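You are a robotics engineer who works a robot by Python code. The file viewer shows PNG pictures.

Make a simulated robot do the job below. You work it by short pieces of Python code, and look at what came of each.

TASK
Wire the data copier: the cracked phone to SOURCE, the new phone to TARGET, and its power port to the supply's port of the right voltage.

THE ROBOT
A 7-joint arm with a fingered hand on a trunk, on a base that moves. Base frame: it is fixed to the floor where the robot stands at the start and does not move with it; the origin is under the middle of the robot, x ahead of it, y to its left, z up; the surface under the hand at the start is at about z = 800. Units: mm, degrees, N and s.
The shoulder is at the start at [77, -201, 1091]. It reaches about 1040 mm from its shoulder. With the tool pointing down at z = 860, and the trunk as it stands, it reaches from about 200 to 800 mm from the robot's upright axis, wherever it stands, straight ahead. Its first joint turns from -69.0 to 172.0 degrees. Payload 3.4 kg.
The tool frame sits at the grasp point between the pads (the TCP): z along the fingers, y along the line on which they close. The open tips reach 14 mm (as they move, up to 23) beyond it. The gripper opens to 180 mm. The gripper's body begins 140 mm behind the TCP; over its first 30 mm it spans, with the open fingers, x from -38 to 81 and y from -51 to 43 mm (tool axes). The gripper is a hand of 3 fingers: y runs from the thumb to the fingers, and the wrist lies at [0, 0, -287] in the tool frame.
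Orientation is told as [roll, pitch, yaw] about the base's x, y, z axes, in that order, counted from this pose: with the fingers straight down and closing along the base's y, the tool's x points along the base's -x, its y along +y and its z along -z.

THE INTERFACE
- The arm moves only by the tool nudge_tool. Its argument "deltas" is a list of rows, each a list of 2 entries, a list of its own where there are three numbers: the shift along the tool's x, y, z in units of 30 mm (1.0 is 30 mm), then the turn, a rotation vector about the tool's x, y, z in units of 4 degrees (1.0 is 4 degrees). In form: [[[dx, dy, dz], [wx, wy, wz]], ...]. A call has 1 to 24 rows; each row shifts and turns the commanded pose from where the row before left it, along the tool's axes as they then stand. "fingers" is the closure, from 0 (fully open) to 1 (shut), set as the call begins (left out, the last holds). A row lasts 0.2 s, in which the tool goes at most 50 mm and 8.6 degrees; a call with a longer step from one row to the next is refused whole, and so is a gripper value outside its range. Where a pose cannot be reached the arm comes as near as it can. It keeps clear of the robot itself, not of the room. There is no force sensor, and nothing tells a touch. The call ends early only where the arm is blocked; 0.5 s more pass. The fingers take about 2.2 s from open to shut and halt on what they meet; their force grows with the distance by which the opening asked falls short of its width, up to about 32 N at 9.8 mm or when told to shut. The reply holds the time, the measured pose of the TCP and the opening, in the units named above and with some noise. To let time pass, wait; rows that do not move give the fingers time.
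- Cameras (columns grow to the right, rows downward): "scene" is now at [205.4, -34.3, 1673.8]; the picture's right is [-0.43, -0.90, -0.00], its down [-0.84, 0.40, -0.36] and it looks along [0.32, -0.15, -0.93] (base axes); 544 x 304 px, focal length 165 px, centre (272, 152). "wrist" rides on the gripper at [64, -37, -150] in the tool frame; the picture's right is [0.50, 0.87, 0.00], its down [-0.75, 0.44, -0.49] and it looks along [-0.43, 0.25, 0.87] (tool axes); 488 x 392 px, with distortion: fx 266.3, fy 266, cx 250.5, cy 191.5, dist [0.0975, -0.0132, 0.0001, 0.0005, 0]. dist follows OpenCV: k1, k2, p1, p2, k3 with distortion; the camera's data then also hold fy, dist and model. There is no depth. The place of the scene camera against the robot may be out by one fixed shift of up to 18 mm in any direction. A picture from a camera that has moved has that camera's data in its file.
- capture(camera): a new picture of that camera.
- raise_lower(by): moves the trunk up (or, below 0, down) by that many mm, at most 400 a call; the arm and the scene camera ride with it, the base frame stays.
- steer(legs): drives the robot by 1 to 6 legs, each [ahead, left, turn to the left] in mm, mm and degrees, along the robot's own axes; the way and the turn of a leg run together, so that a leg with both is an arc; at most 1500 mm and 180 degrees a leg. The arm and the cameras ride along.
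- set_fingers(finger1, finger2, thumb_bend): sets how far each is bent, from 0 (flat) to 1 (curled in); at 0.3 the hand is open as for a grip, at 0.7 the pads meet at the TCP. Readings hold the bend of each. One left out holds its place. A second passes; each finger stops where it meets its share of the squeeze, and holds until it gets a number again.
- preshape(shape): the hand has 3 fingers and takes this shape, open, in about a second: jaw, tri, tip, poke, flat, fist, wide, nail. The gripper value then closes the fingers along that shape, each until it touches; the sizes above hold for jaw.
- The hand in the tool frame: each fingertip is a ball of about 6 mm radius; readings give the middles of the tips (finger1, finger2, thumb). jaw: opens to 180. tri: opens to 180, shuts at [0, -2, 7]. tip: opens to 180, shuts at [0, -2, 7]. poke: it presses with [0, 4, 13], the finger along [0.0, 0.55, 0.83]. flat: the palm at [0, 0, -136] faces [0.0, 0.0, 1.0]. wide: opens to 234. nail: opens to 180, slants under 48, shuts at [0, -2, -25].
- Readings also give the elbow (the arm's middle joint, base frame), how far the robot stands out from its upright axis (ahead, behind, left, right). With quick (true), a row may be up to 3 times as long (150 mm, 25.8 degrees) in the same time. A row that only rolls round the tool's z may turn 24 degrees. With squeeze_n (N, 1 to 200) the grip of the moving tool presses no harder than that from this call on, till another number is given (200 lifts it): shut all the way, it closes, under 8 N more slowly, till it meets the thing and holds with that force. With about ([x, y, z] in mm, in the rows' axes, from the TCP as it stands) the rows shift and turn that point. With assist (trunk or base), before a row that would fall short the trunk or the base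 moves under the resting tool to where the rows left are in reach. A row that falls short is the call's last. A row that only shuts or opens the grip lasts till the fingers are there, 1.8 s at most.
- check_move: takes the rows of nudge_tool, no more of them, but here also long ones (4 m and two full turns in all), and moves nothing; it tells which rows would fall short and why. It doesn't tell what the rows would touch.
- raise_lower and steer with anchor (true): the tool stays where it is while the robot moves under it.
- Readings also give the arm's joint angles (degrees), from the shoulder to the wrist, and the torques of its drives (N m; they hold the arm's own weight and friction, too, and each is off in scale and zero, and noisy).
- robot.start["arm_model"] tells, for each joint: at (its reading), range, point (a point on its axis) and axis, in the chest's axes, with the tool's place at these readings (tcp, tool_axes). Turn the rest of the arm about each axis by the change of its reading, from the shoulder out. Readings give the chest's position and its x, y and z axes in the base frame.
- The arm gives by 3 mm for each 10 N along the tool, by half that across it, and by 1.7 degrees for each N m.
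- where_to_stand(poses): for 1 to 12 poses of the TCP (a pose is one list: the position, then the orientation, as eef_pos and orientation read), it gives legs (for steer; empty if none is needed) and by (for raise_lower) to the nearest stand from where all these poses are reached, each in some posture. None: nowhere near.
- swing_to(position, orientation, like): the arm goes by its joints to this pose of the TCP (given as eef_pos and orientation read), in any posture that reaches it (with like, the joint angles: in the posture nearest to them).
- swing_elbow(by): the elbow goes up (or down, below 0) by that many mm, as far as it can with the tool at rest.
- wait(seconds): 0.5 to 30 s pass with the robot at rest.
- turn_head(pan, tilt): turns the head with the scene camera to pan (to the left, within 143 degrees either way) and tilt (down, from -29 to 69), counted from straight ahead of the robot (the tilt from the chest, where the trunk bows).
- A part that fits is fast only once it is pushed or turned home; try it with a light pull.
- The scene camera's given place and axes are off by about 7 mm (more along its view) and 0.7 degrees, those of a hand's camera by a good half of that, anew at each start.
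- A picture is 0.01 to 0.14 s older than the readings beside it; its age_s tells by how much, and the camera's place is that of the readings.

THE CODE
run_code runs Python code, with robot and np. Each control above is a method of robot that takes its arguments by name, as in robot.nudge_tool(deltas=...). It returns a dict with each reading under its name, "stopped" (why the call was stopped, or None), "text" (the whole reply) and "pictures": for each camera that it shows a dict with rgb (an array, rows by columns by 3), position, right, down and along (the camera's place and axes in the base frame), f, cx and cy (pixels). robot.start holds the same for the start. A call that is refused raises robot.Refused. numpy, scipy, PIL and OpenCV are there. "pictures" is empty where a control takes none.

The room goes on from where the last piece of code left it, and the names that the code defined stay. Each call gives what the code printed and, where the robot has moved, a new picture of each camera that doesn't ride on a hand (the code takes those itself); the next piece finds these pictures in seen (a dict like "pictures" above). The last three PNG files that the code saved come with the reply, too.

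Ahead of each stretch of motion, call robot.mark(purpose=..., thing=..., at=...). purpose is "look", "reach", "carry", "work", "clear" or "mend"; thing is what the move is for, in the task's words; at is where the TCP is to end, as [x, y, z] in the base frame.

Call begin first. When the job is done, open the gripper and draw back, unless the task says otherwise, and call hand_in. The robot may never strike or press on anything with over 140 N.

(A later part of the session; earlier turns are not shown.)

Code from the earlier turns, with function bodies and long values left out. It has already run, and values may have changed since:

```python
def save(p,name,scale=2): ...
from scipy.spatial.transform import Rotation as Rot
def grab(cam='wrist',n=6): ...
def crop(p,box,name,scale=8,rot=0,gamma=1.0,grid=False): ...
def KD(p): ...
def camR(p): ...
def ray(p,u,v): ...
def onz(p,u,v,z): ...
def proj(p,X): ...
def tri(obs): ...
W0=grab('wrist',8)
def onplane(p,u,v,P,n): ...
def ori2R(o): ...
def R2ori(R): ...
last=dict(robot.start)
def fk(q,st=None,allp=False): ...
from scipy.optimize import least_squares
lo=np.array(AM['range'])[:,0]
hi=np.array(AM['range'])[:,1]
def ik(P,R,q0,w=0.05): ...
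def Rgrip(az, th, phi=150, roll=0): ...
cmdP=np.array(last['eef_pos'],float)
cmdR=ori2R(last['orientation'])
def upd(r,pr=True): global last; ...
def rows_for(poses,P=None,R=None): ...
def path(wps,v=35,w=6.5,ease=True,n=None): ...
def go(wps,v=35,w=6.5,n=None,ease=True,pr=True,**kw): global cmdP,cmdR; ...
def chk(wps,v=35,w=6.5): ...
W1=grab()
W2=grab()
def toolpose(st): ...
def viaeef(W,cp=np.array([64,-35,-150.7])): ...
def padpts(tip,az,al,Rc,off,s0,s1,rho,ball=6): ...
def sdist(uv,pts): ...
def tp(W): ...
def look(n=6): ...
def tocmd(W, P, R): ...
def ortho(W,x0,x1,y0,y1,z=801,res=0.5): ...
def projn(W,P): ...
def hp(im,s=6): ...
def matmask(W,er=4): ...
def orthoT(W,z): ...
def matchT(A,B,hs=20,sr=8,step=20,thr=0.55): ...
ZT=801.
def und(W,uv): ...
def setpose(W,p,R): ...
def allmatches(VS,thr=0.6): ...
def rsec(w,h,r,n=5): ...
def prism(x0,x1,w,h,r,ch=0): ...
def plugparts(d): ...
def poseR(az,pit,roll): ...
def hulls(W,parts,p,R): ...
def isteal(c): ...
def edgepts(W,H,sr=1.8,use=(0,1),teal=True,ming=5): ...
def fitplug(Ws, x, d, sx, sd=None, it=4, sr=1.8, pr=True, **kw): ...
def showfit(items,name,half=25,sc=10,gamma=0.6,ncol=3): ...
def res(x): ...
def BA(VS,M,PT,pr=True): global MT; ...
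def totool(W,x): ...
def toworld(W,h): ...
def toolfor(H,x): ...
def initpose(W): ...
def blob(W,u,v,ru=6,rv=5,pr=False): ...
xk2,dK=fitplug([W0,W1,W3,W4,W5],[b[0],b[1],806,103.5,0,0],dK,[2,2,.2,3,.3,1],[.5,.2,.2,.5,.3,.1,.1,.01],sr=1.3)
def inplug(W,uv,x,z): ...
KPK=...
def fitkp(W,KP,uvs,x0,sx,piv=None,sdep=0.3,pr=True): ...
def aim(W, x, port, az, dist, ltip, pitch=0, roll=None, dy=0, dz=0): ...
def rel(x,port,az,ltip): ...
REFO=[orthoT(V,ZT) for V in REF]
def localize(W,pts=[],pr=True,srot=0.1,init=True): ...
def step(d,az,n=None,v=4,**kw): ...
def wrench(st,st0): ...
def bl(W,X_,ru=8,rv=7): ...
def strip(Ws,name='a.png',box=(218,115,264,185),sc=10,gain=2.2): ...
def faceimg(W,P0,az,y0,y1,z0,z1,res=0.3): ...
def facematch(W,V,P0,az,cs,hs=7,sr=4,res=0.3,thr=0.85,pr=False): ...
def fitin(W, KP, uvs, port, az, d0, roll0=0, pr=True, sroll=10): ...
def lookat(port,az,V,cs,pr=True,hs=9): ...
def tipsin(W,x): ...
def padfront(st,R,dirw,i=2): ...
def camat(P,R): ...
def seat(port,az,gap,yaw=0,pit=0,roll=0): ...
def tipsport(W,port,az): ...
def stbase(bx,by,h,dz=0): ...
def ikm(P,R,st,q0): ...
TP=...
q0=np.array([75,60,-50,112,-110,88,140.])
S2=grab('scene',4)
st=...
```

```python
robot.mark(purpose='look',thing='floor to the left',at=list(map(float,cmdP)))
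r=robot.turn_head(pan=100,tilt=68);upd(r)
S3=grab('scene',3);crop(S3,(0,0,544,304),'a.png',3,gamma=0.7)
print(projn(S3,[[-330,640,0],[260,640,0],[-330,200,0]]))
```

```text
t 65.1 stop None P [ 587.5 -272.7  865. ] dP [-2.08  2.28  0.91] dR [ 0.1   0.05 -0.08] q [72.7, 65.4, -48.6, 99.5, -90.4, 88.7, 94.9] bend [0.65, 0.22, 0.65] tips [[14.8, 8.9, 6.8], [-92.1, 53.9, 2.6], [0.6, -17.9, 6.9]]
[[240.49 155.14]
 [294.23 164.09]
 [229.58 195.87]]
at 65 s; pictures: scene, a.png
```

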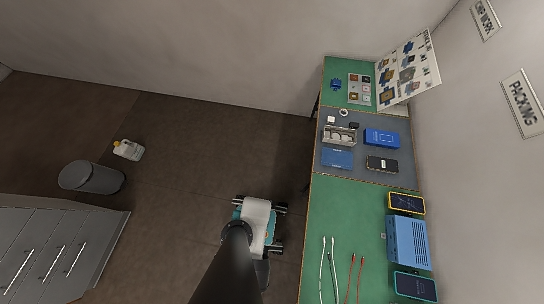

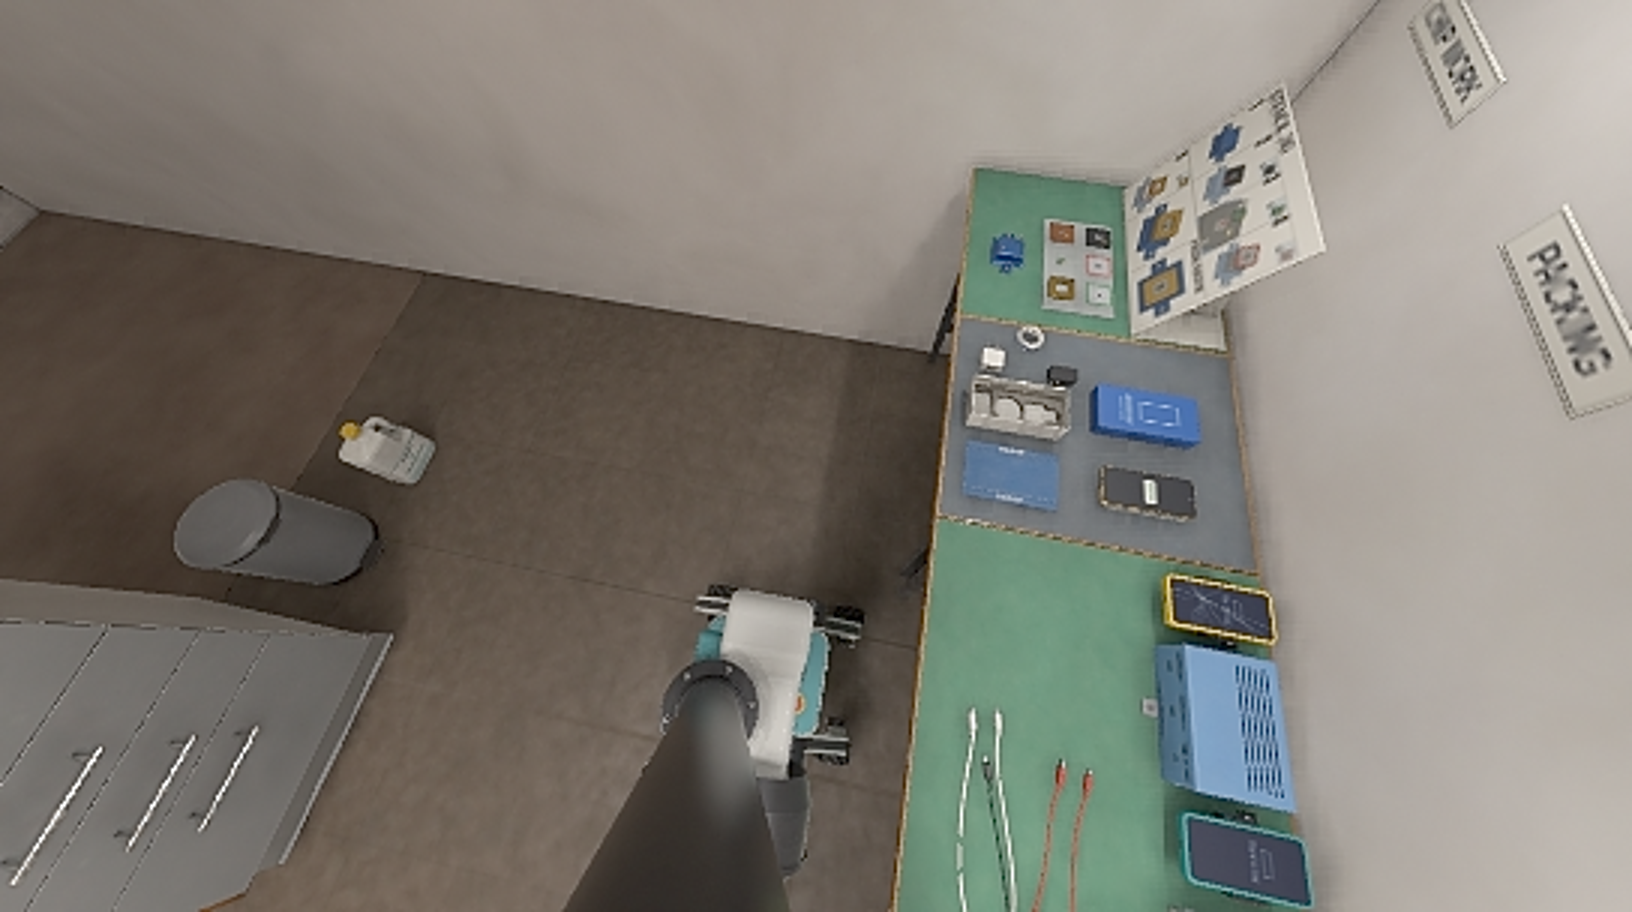

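```python
robot.mark(purpose='reach',thing='second plug of the power cable',at=[402,-60,817])
go([(cmdP+[-15,0,45],Rgrip(80,26))])
b0=np.array(last['robot x, y, heading'])
r=robot.steer(legs=[[-94,393,-10]]);print(r['text'])
b1=np.array(r['robot x, y, heading']);Rz=Rot.from_euler('z',b1[2]-b0[2],degrees=True).as_matrix()
cmdP=Rz@(cmdP-[b0[0],b0[1],0])+[b1[0],b1[1],0];cmdR=Rz@cmdR;upd(r)
r=robot.turn_head(pan=-30,tilt=65);upd(r)
W36=look();initpose(W36);O=orthoT(W36,ZT)
for o in REFO:
    m=matchT(o,O,sr=25)
    if len(m): print(len(m),np.median(m[:,2:4]-m[:,:2],0),np.std(m[:,2:4]-m[:,:2],0))
crop(W36,(0,0,488,392),'a.png',3)
```

```text
t 66.7 stop None P [ 572.5 -273.9  910.8] dP [-2.08  1.08  1.71] dR [-0.02  0.14 -0.05] q [75.6, 64.7, -47.3, 91.9, -78.7, 95.1, 66.3] bend [0.65, 0.22, 0.65] tips [[14.8, 8.9, 6.8], [-92.1, 53.9, 2.6], [0.6, -17.9, 6.9]]
clock: 69.4
eef_pos: [456.8, 25.7, 909.9]
orientation: [14.0, -22.2, 36.8]
grip_width: 15.9
shape: fingers
bend: [0.65, 0.22, 0.65]
fingertips: [[14.8, 8.9, 6.8], [-92.1, 53.9, 2.6], [0.6, -17.9, 6.9]]
joint angles: [75.3, 65.0, -47.3, 91.7, -78.5, 95.0, 65.9]
joint torques: [18.26, 6.32, 8.66, 0.6, 1.16, -0.18, 0.28]
elbow: [90.6, -176.0, 1037.8]
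trunk travel left (down, up): [-204.0, 339.0]
robot x, y, heading: [-60.6, 398.9, -10.4]
stands out: [629.0, 279.0, 264.0, 622.0]
chest position: [-0.3, 382.8, 1097.9]
chest axes: [[0.9667, -0.1726, -0.189], [0.1768, 0.9842, 0.0051], [0.1851, -0.0383, 0.982]]
head pan, tilt: [100.1, 68.0]
t 69.4 stop None P [456.8  25.7 909.9] dP [3.16 1.77 0.81] dR [0.15 0.25 0.03] q [75.3, 65.0, -47.3, 91.7, -78.5, 95.0, 65.9] bend [0.65, 0.22, 0.65] tips [[14.8, 8.9, 6.8], [-92.1, 53.9, 2.6], [0.6, -17.9, 6.9]]
t 71.9 stop None P [456.9  29.1 910.5] dP [3.26 5.17 1.41] dR [-0.12  0.3   0.05] q [75.5, 64.8, -47.3, 92.0, -78.7, 95.1, 66.3] bend [0.65, 0.22, 0.65] tips [[14.8, 8.9, 6.8], [-92.1, 53.9, 2.6], [0.6, -17.9, 6.9]]
166 [-0.27 -1.23] [0.29 0.44]
167 [-0.29 -1.05] [0.35 0.53]
at 72 s; pictures: scene, a.png
```

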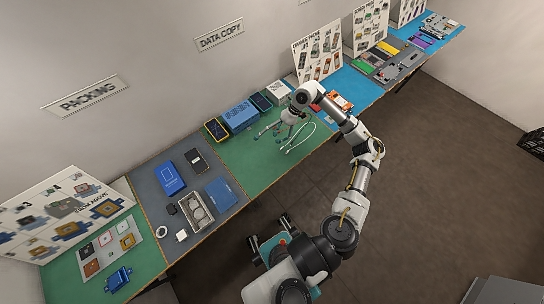

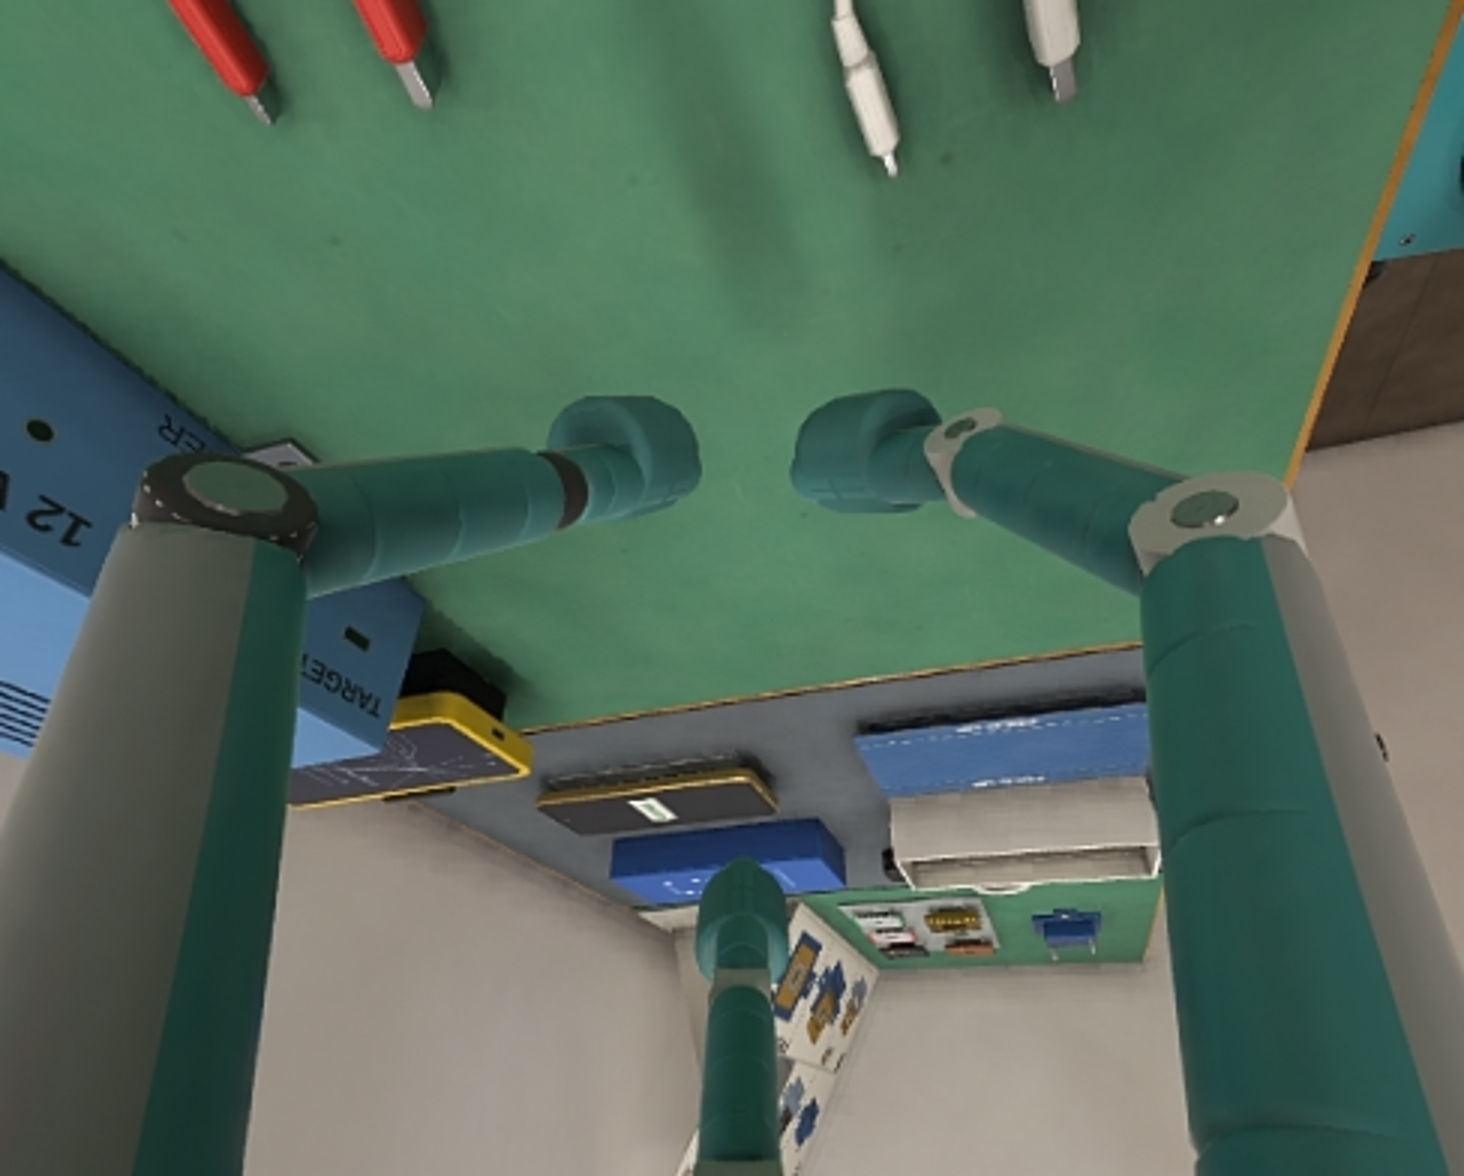

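```python
cmdP=np.array(last['eef_pos'])-[-1.8,1.5,1.2];W36['cmd']=(cmdP.copy(),cmdR.copy())
localize(W36)
crop(W36,(50,0,160,50),'a.png',13,grid=True,gamma=0.7);crop(W36,(270,0,380,65),'b.png',13,grid=True)
xk1,_=fitplug([W0,W1,W2],np.r_[onz(W2,287.8,130.3,810.6)[:2],806,104,0,0],dK,[2,2,.1,3,.3,1],sr=1.3)
MID=np.array([6,-3.4,7.5])
def grasppose(x,back,zb,th=30,lat=0):
    R=poseR(x[3],0,0);G=x[:3]+R@[-back,lat,0];G[2]=ZT+zb;Rg=Rgrip(x[3],th);return G-Rg@MID,Rg
Pg,Rg=grasppose(xk1,14.5,7.2)
go([tocmd(W36,Pg+[0,0,28],Rg)])
W37=look();localize(W37)
xk1b,_=fitplug([W37],xk1,dK,[2,2,.1,3,.3,1],sr=1.8)
strip([W37],'c.png',box=(190,90,310,200),sc=11,gain=1.6)
```

```text
loc n 915 [ 0.25  0.19  0.38 -0.05  0.05 -0.02] mat res 0.11 pt res [] vs cmd [-3.12 -1.32  3.36]
pose [402.08 -50.73 806.22 105.34  -0.29   1.14] dims [20.27 10.05 10.    2.22  9.35  5.28  5.3   2.65] n [40, 61, 68] rms 0.48
t 73.9 stop None P [405.9 -61.5 844.5] dP [-2.6  -0.26  1.71] dR [0.04 0.1  0.21] q [71.4, 64.3, -49.7, 72.5, -77.0, 108.9, 14.0] bend [0.65, 0.22, 0.65] tips [[14.8, 8.9, 6.8], [-92.1, 53.9, 2.6], [0.6, -17.9, 6.9]]
loc n 388 [ 0.03  0.06  1.48 -0.01  0.04 -0.  ] mat res 0.08 pt res [] vs cmd [-2.05 -0.97  3.73]
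pose [402.52 -49.07 806.19 102.7   -0.24   0.28] dims [20.27 10.05 10.    2.22  9.35  5.28  5.3   2.65] n [96] rms 0.41
at 74 s; pictures: scene, a.png, b.png, c.png
```

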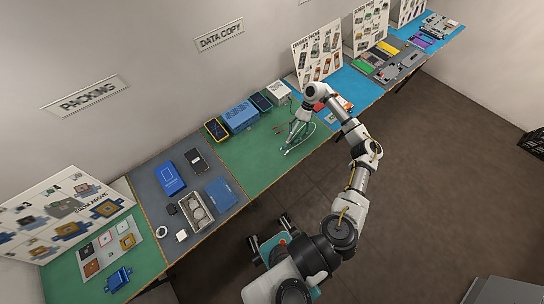

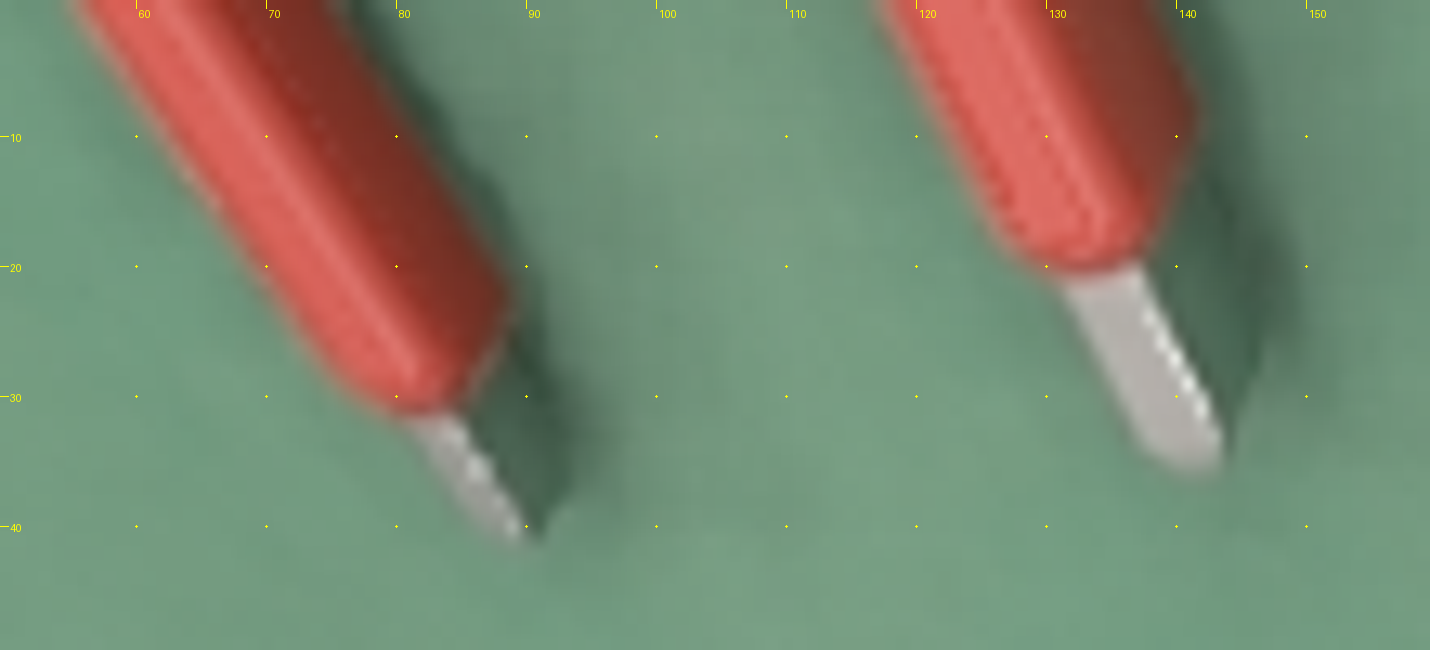

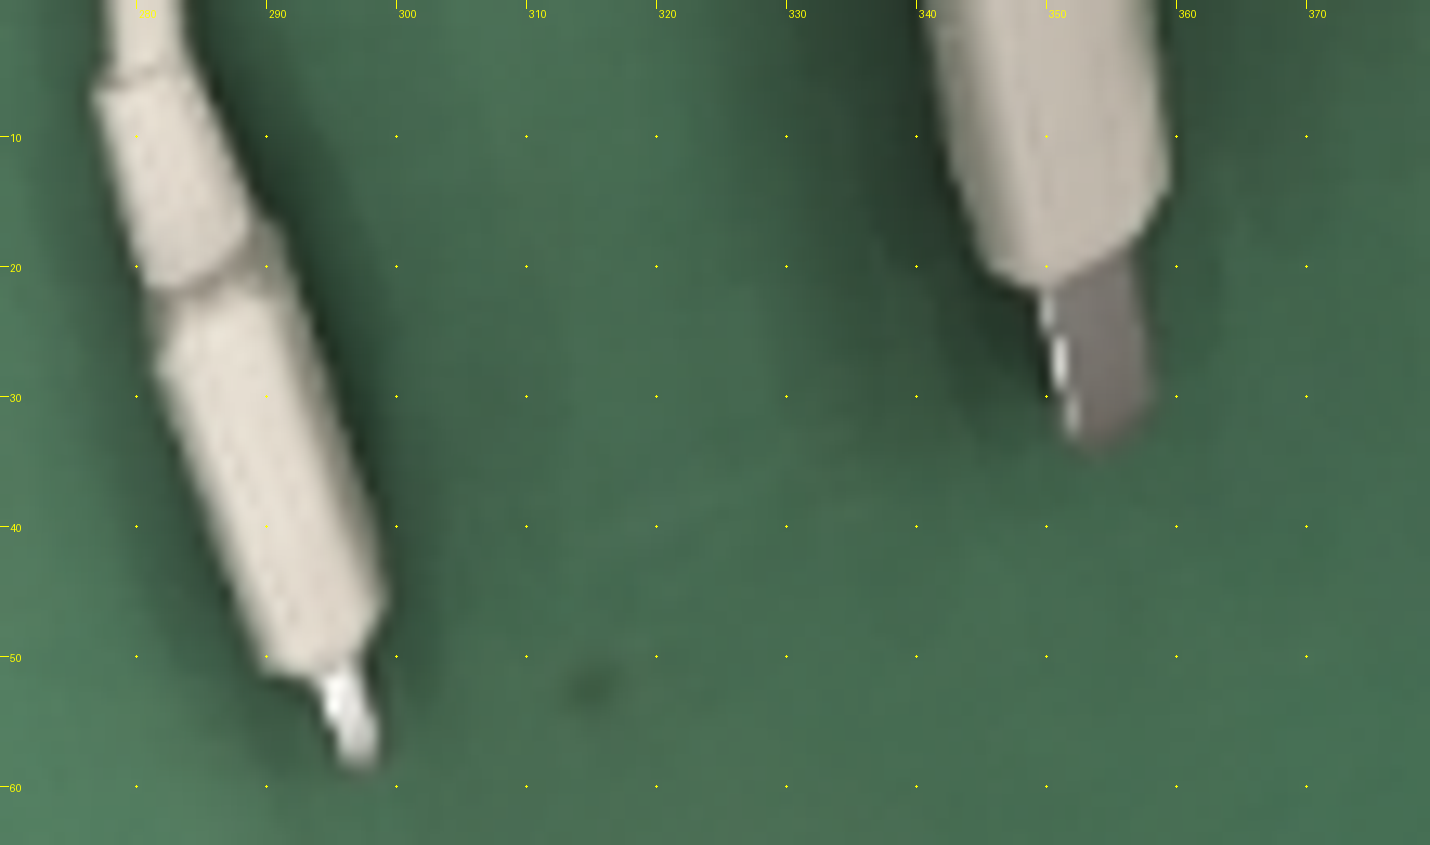

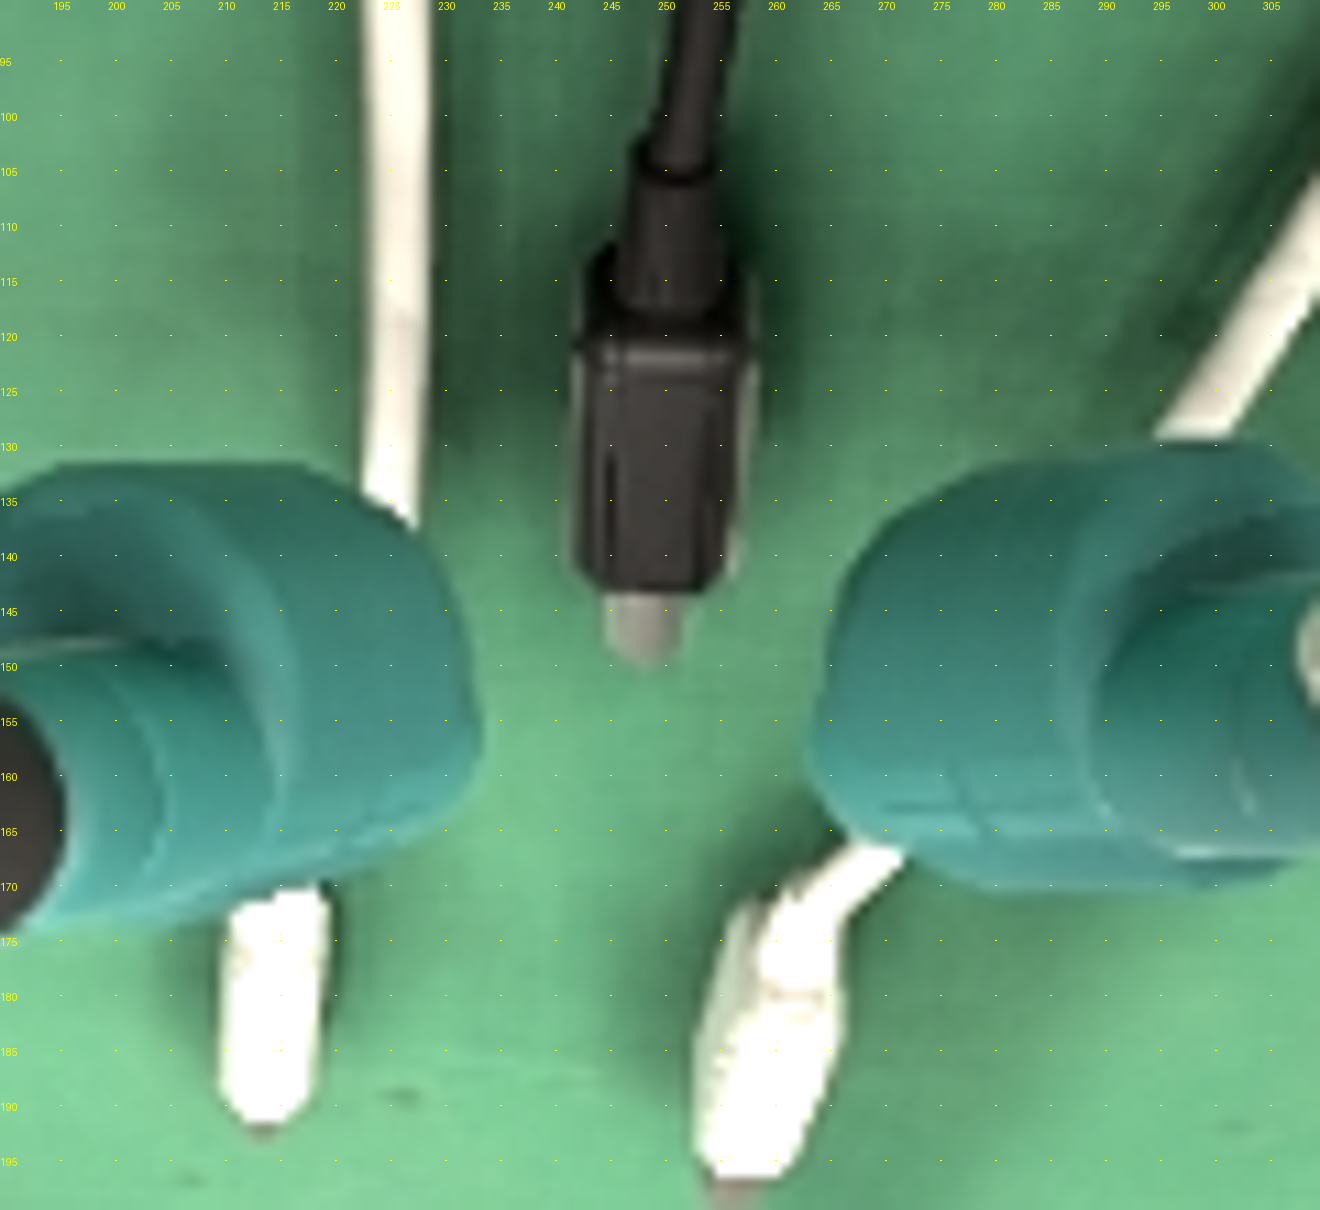

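```python
xk1=fitkp(W37,KPK,[(248.8,143.4),(250,122),(250.6,104.3),(248,150)],xk1b,[3,3,.05,5,.2,1])
r=robot.set_fingers(finger1=0.663,thumb_bend=0.665);upd(r)
Pg,Rg=grasppose(xk1,14.5,7.0);st0=last
go([tocmd(W37,Pg,Rg)],v=9);print('F',wrench(last,st0))
W38=look();localize(W38)
def tipsin(W,x):
    P,R=tp(W);Rq_=poseR(x[3],x[4],0);print('   tips in plug frame',[Rq_.T@(P+R@np.array(W['st']['fingertips'][i])-x[:3]) for i in(0,2)])
tipsin(W38,xk1)
strip([W38],box=(200,120,300,200),sc=12,gain=1.8)
```

```text
plug [402.51 -49.34 806.19 103.18  -0.4    0.06] res [-0.18  0.6  -0.07 -0.22  0.11 -0.4   0.14  0.25]
t 75.5 stop None P [405.6 -60.6 844. ] dP [-2.9   0.64  1.21] dR [0.04 0.1  0.21] q [71.5, 64.3, -49.7, 72.4, -77.1, 108.8, 14.1] bend [0.66, 0.22, 0.66] tips [[13.1, 6.7, 7.0], [-92.1, 53.9, 2.6], [0.1, -16.6, 6.6]]
t 77.0 stop None P [406.7 -60.3 818.1] dP [-0.72  0.01  3.89] dR [0.25 0.04 0.2 ] q [68.2, 65.1, -49.8, 73.2, -76.8, 105.1, 14.7] bend [0.66, 0.22, 0.66] tips [[13.1, 6.7, 7.0], [-92.1, 53.9, 2.6], [0.0, -14.9, 6.6]]
F [-2.18 -0.73 -4.88]
loc n 325 [ 0.96  0.02  1.44  0.04 -0.    0.06] mat res 0.08 pt res [] vs cmd [-1.25 -1.21  6.39]
   tips in plug frame [array([-16.15,  11.56,   4.23]), array([-15.86, -13.7 ,   4.87])]
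at 77 s; pictures: scene, a.png
```

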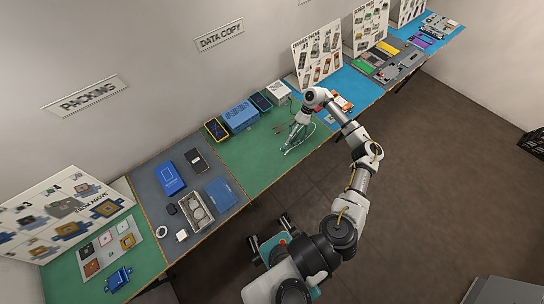

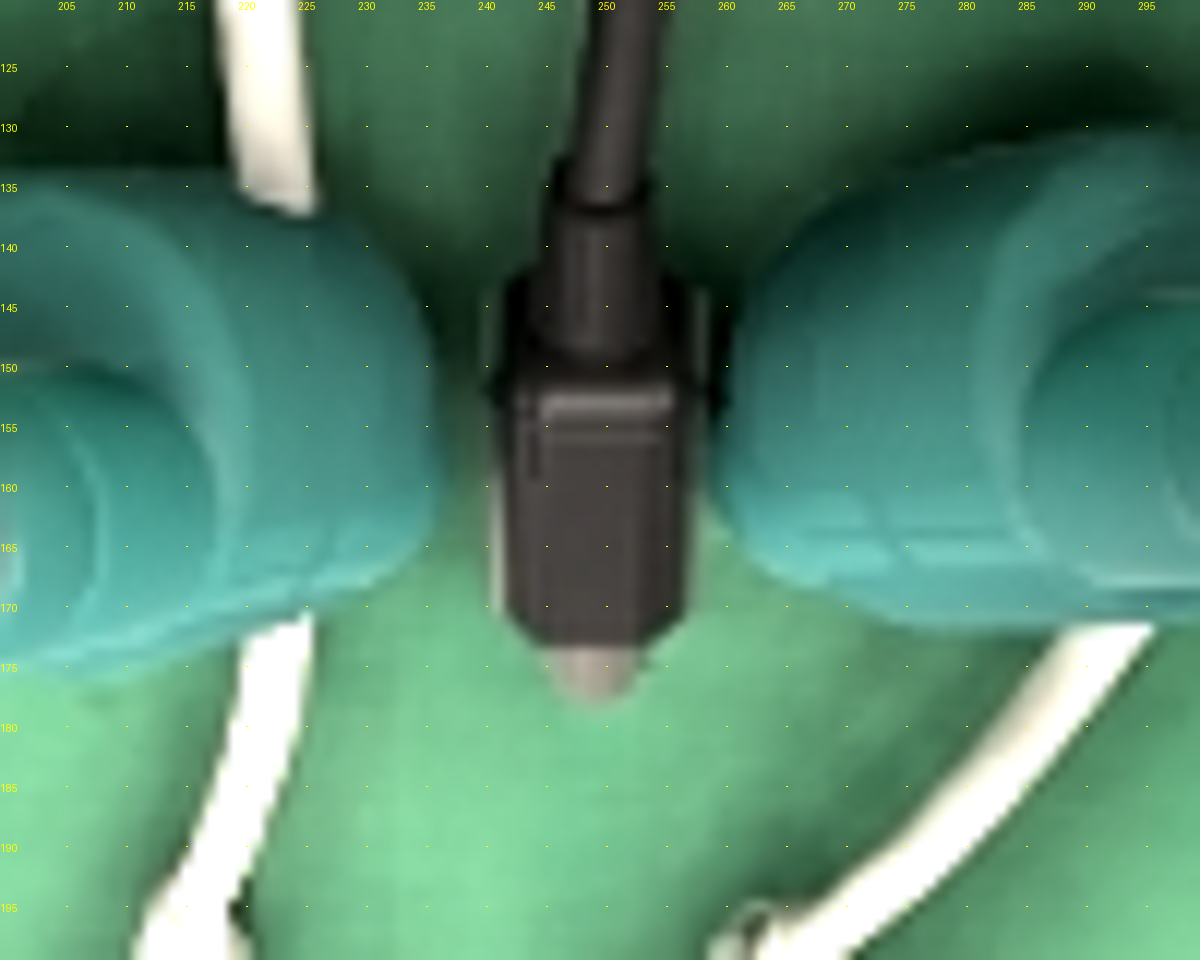

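```python
step([1,2.0,0],xk1[3],n=1)
r=robot.set_fingers(thumb_bend=0.672);upd(r);print('F',wrench(last,st0))
W39=look();localize(W39);tipsin(W39,xk1)
strip([W39],box=(200,120,300,200),sc=12,gain=1.8)
```

```text
t 77.8 stop None P [404.5 -59.4 818.4] dP [-0.74  0.4   4.19] dR [ 0.12 -0.01  0.16] q [68.0, 65.4, -49.7, 73.6, -76.7, 104.8, 14.7] bend [0.66, 0.22, 0.65] tips [[13.1, 6.7, 7.0], [-92.1, 53.9, 2.6], [0.0, -14.9, 6.6]]
t 79.3 stop None P [404.6 -58.7 817.3] dP [-0.64  1.1   3.09] dR [-0.19  0.01  0.02] q [68.0, 65.5, -49.8, 73.9, -76.9, 104.8, 15.1] bend [0.66, 0.22, 0.69] tips [[13.4, 7.5, 7.9], [-92.1, 53.9, 2.6], [0.4, -10.7, 7.9]]
F [-1.5  -0.2  -5.61]
loc n 312 [-0.31 -0.   -0.2   0.03  0.    0.02] mat res 0.08 pt res [] vs cmd [-0.5  -1.26  6.55]
   tips in plug frame [array([-14.81,  13.68,   3.69]), array([-13.  ,  -8.58,   4.82])]
at 80 s; pictures: scene, a.png
```

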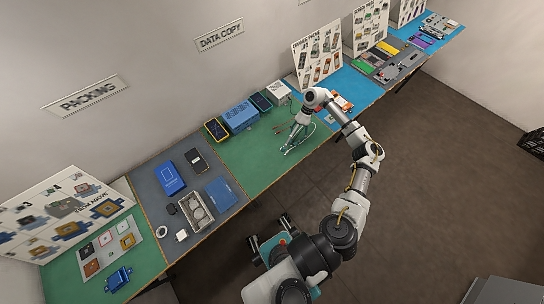

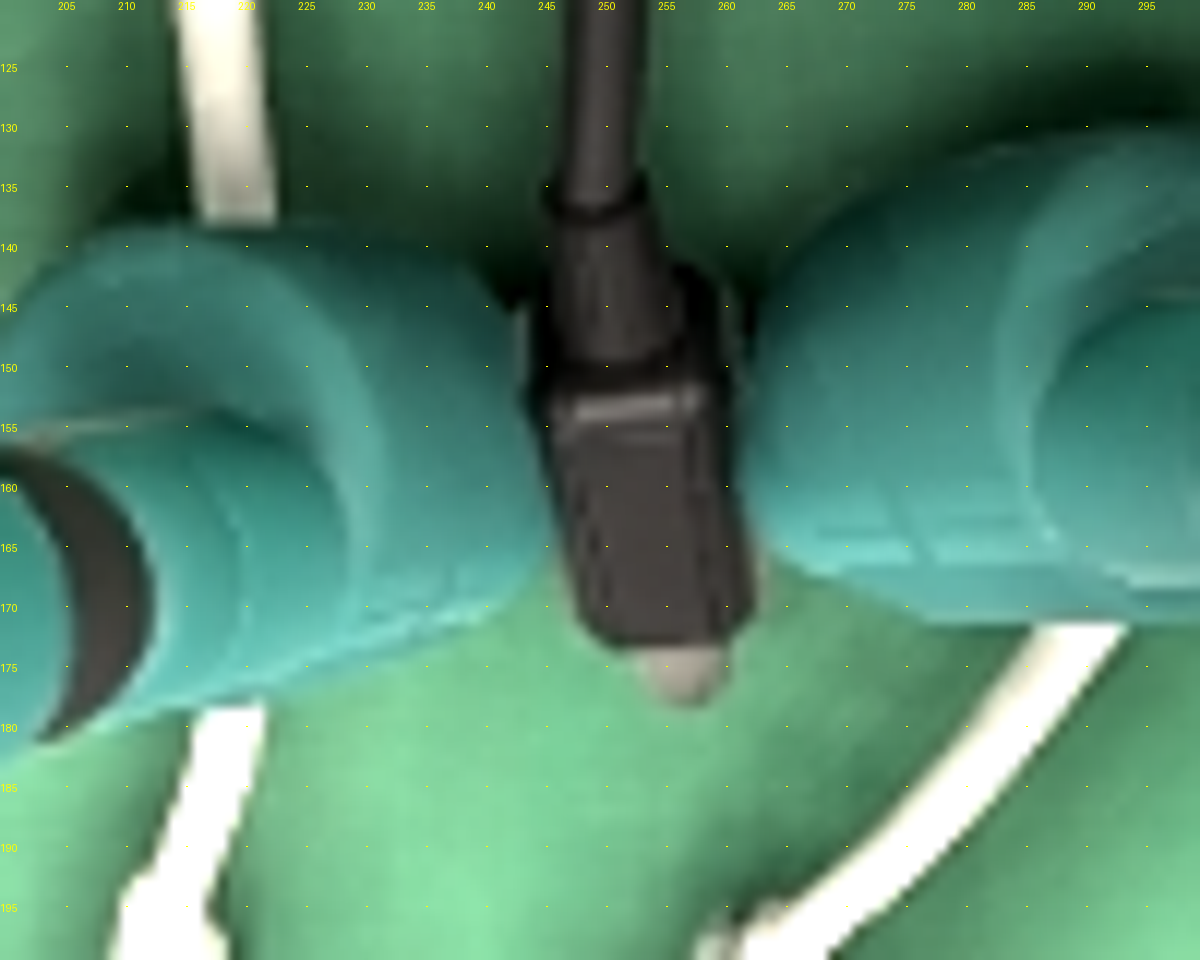

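```python
step([0,-0.5,2.0],xk1[3],n=1)
r=robot.set_fingers(finger1=0.695,thumb_bend=0.692);upd(r);print('F',wrench(last,st0))
W40=look();localize(W40);tipsin(W40,xk1)
robot.mark(purpose='carry',thing='power cable plug to the copier 12 V IN',at=[635,5,850])
go([(cmdP+[0,0,20],cmdR)],v=7)
W41=look();localize(W41)
strip([W40,W41],box=(220,125,280,190),sc=13,gain=2)
```

```text
t 80.3 stop None P [404.2 -59.1 817.6] dP [-1.53  0.58  1.39] dR [-0.22  0.22  0.1 ] q [68.1, 65.4, -49.8, 73.9, -76.9, 105.0, 15.2] bend [0.66, 0.22, 0.67] tips [[12.6, 7.7, 8.4], [-92.1, 53.9, 2.6], [-0.5, -14.3, 7.6]]
t 81.5 stop None P [403.2 -59.  815.8] dP [-2.53  0.68 -0.41] dR [-0.19  0.3   0.15] q [68.0, 65.4, -49.8, 74.0, -76.9, 104.8, 15.2] bend [0.68, 0.22, 0.67] tips [[7.0, 6.2, 8.2], [-92.1, 53.9, 2.6], [0.7, -10.8, 6.0]]
F [ 0.34 -1.57  1.17]
loc n 313 [-0.07 -0.34  0.55 -0.08  0.03 -0.02] mat res 0.08 pt res [] vs cmd [-1.82 -1.41  2.89]
   tips in plug frame [array([-10.3 ,  10.23,   4.29]), array([-14.04,  -7.65,   4.59])]
t 82.9 stop None P [403.5 -59.2 836.5] dP [-2.23  0.48  0.29] dR [-0.22  0.22  0.1 ] q [69.8, 65.4, -49.3, 74.1, -76.6, 106.8, 16.4] bend [0.69, 0.22, 0.69] tips [[7.9, 4.0, 7.7], [-92.1, 53.9, 2.6], [-0.5, -7.9, 7.0]]
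loc n 359 [-0.06  0.38 -0.   -0.09 -0.02 -0.01] mat res 0.07 pt res [] vs cmd [-1.71 -1.49  2.25]
at 83 s; pictures: scene, a.png
```

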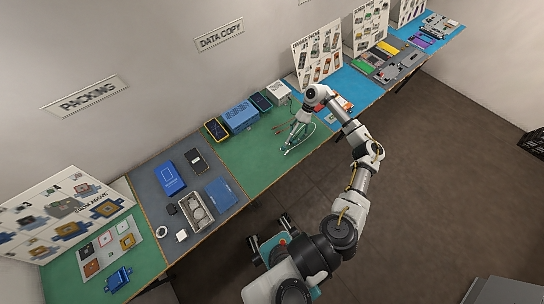

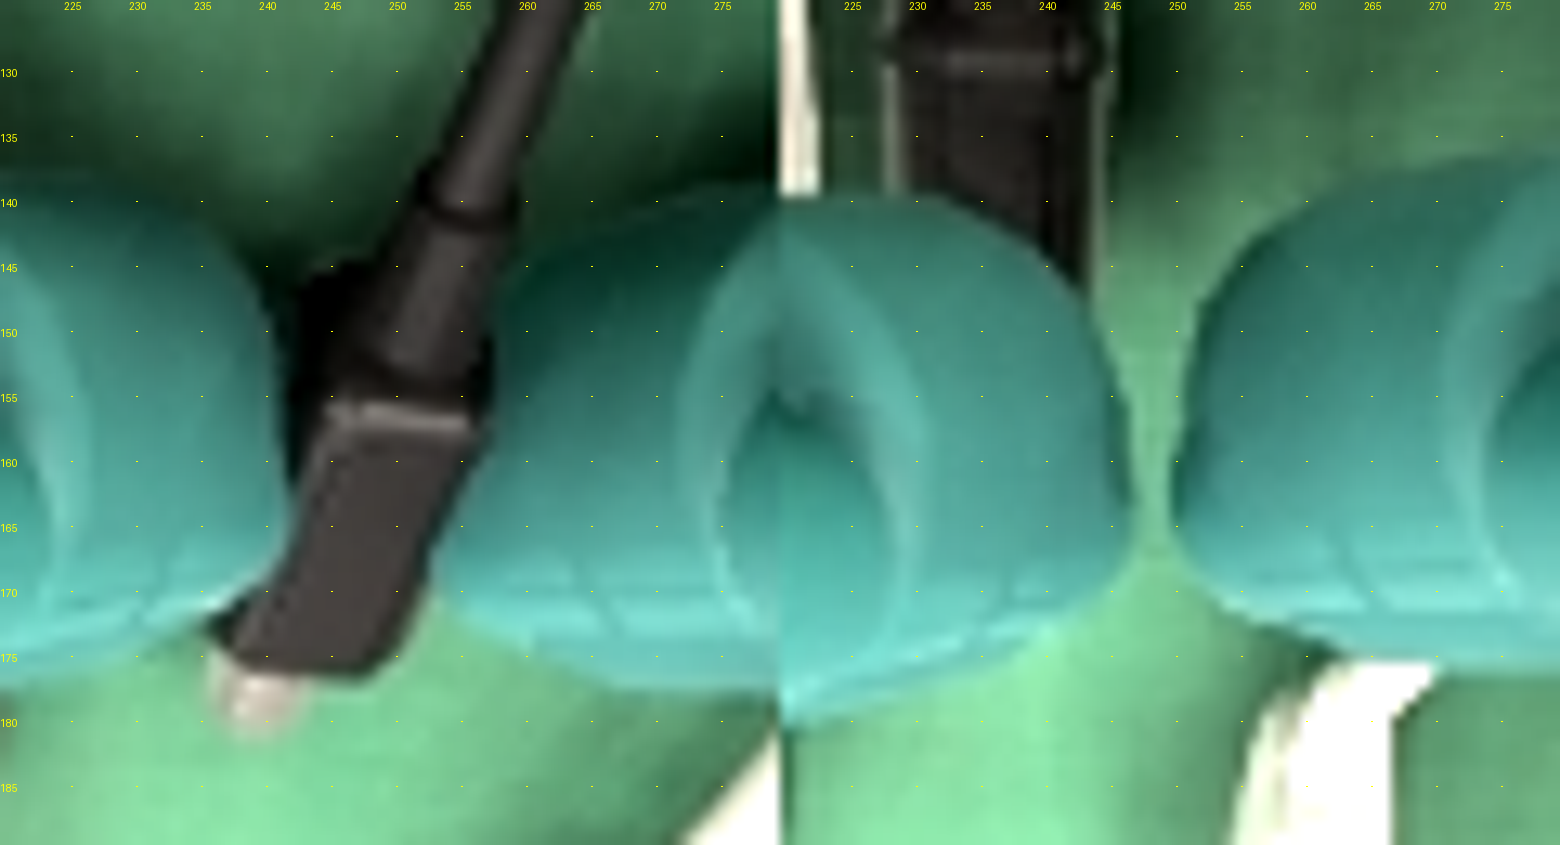

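```python
robot.mark(purpose='mend',thing='power cable plug',at=[402,-60,817])
go([(cmdP+[0,0,32],cmdR)])
r=robot.preshape(shape='nail');upd(r)
r=robot.nudge_tool(deltas=[[[0,0,0],[0,0,0]]],fingers=0.85);upd(r);print(last['grip_width'],last['shape'])
W42=look();localize(W42)
crop(W42,(0,0,488,392),'a.png',3)
crop(W42,(150,90,350,250),'b.png',7,grid=True,gamma=0.6)
```

```text
t 83.5 stop None P [404.1 -59.1 868.3] dP [-1.63  0.58  0.09] dR [-0.25  0.13  0.06] q [72.9, 65.0, -48.6, 74.0, -76.4, 110.0, 18.3] bend [0.69, 0.22, 0.69] tips [[7.9, 4.0, 7.7], [-92.1, 53.9, 2.6], [-0.5, -7.9, 7.0]]
t 84.4 stop None P [404.3 -59.1 868.5] dP [-1.43  0.58  0.29] dR [-0.13  0.18  0.2 ] q [73.0, 65.0, -48.6, 73.9, -76.3, 110.1, 18.2] bend [0.31, 0.3, 0.3] tips [[82.4, 48.1, 7.0], [-83.7, 48.1, 7.6], [0.1, -95.1, 8.1]]
t 87.4 stop None P [404.3 -59.1 868.4] dP [-1.43  0.58  0.19] dR [-0.13  0.18  0.2 ] q [73.0, 65.0, -48.6, 73.9, -76.3, 110.1, 18.2] bend [0.7, 0.7, 0.48] tips [[16.7, 9.0, -24.6], [-16.9, 9.7, -25.1], [0.6, -20.5, -25.0]]
26.5 nail
loc n 496 [-0.47  0.18  0.48  0.08 -0.02 -0.04] mat res 0.09 pt res [] vs cmd [-0.96 -1.79  2.27]
at 87 s; pictures: scene, a.png, b.png
```

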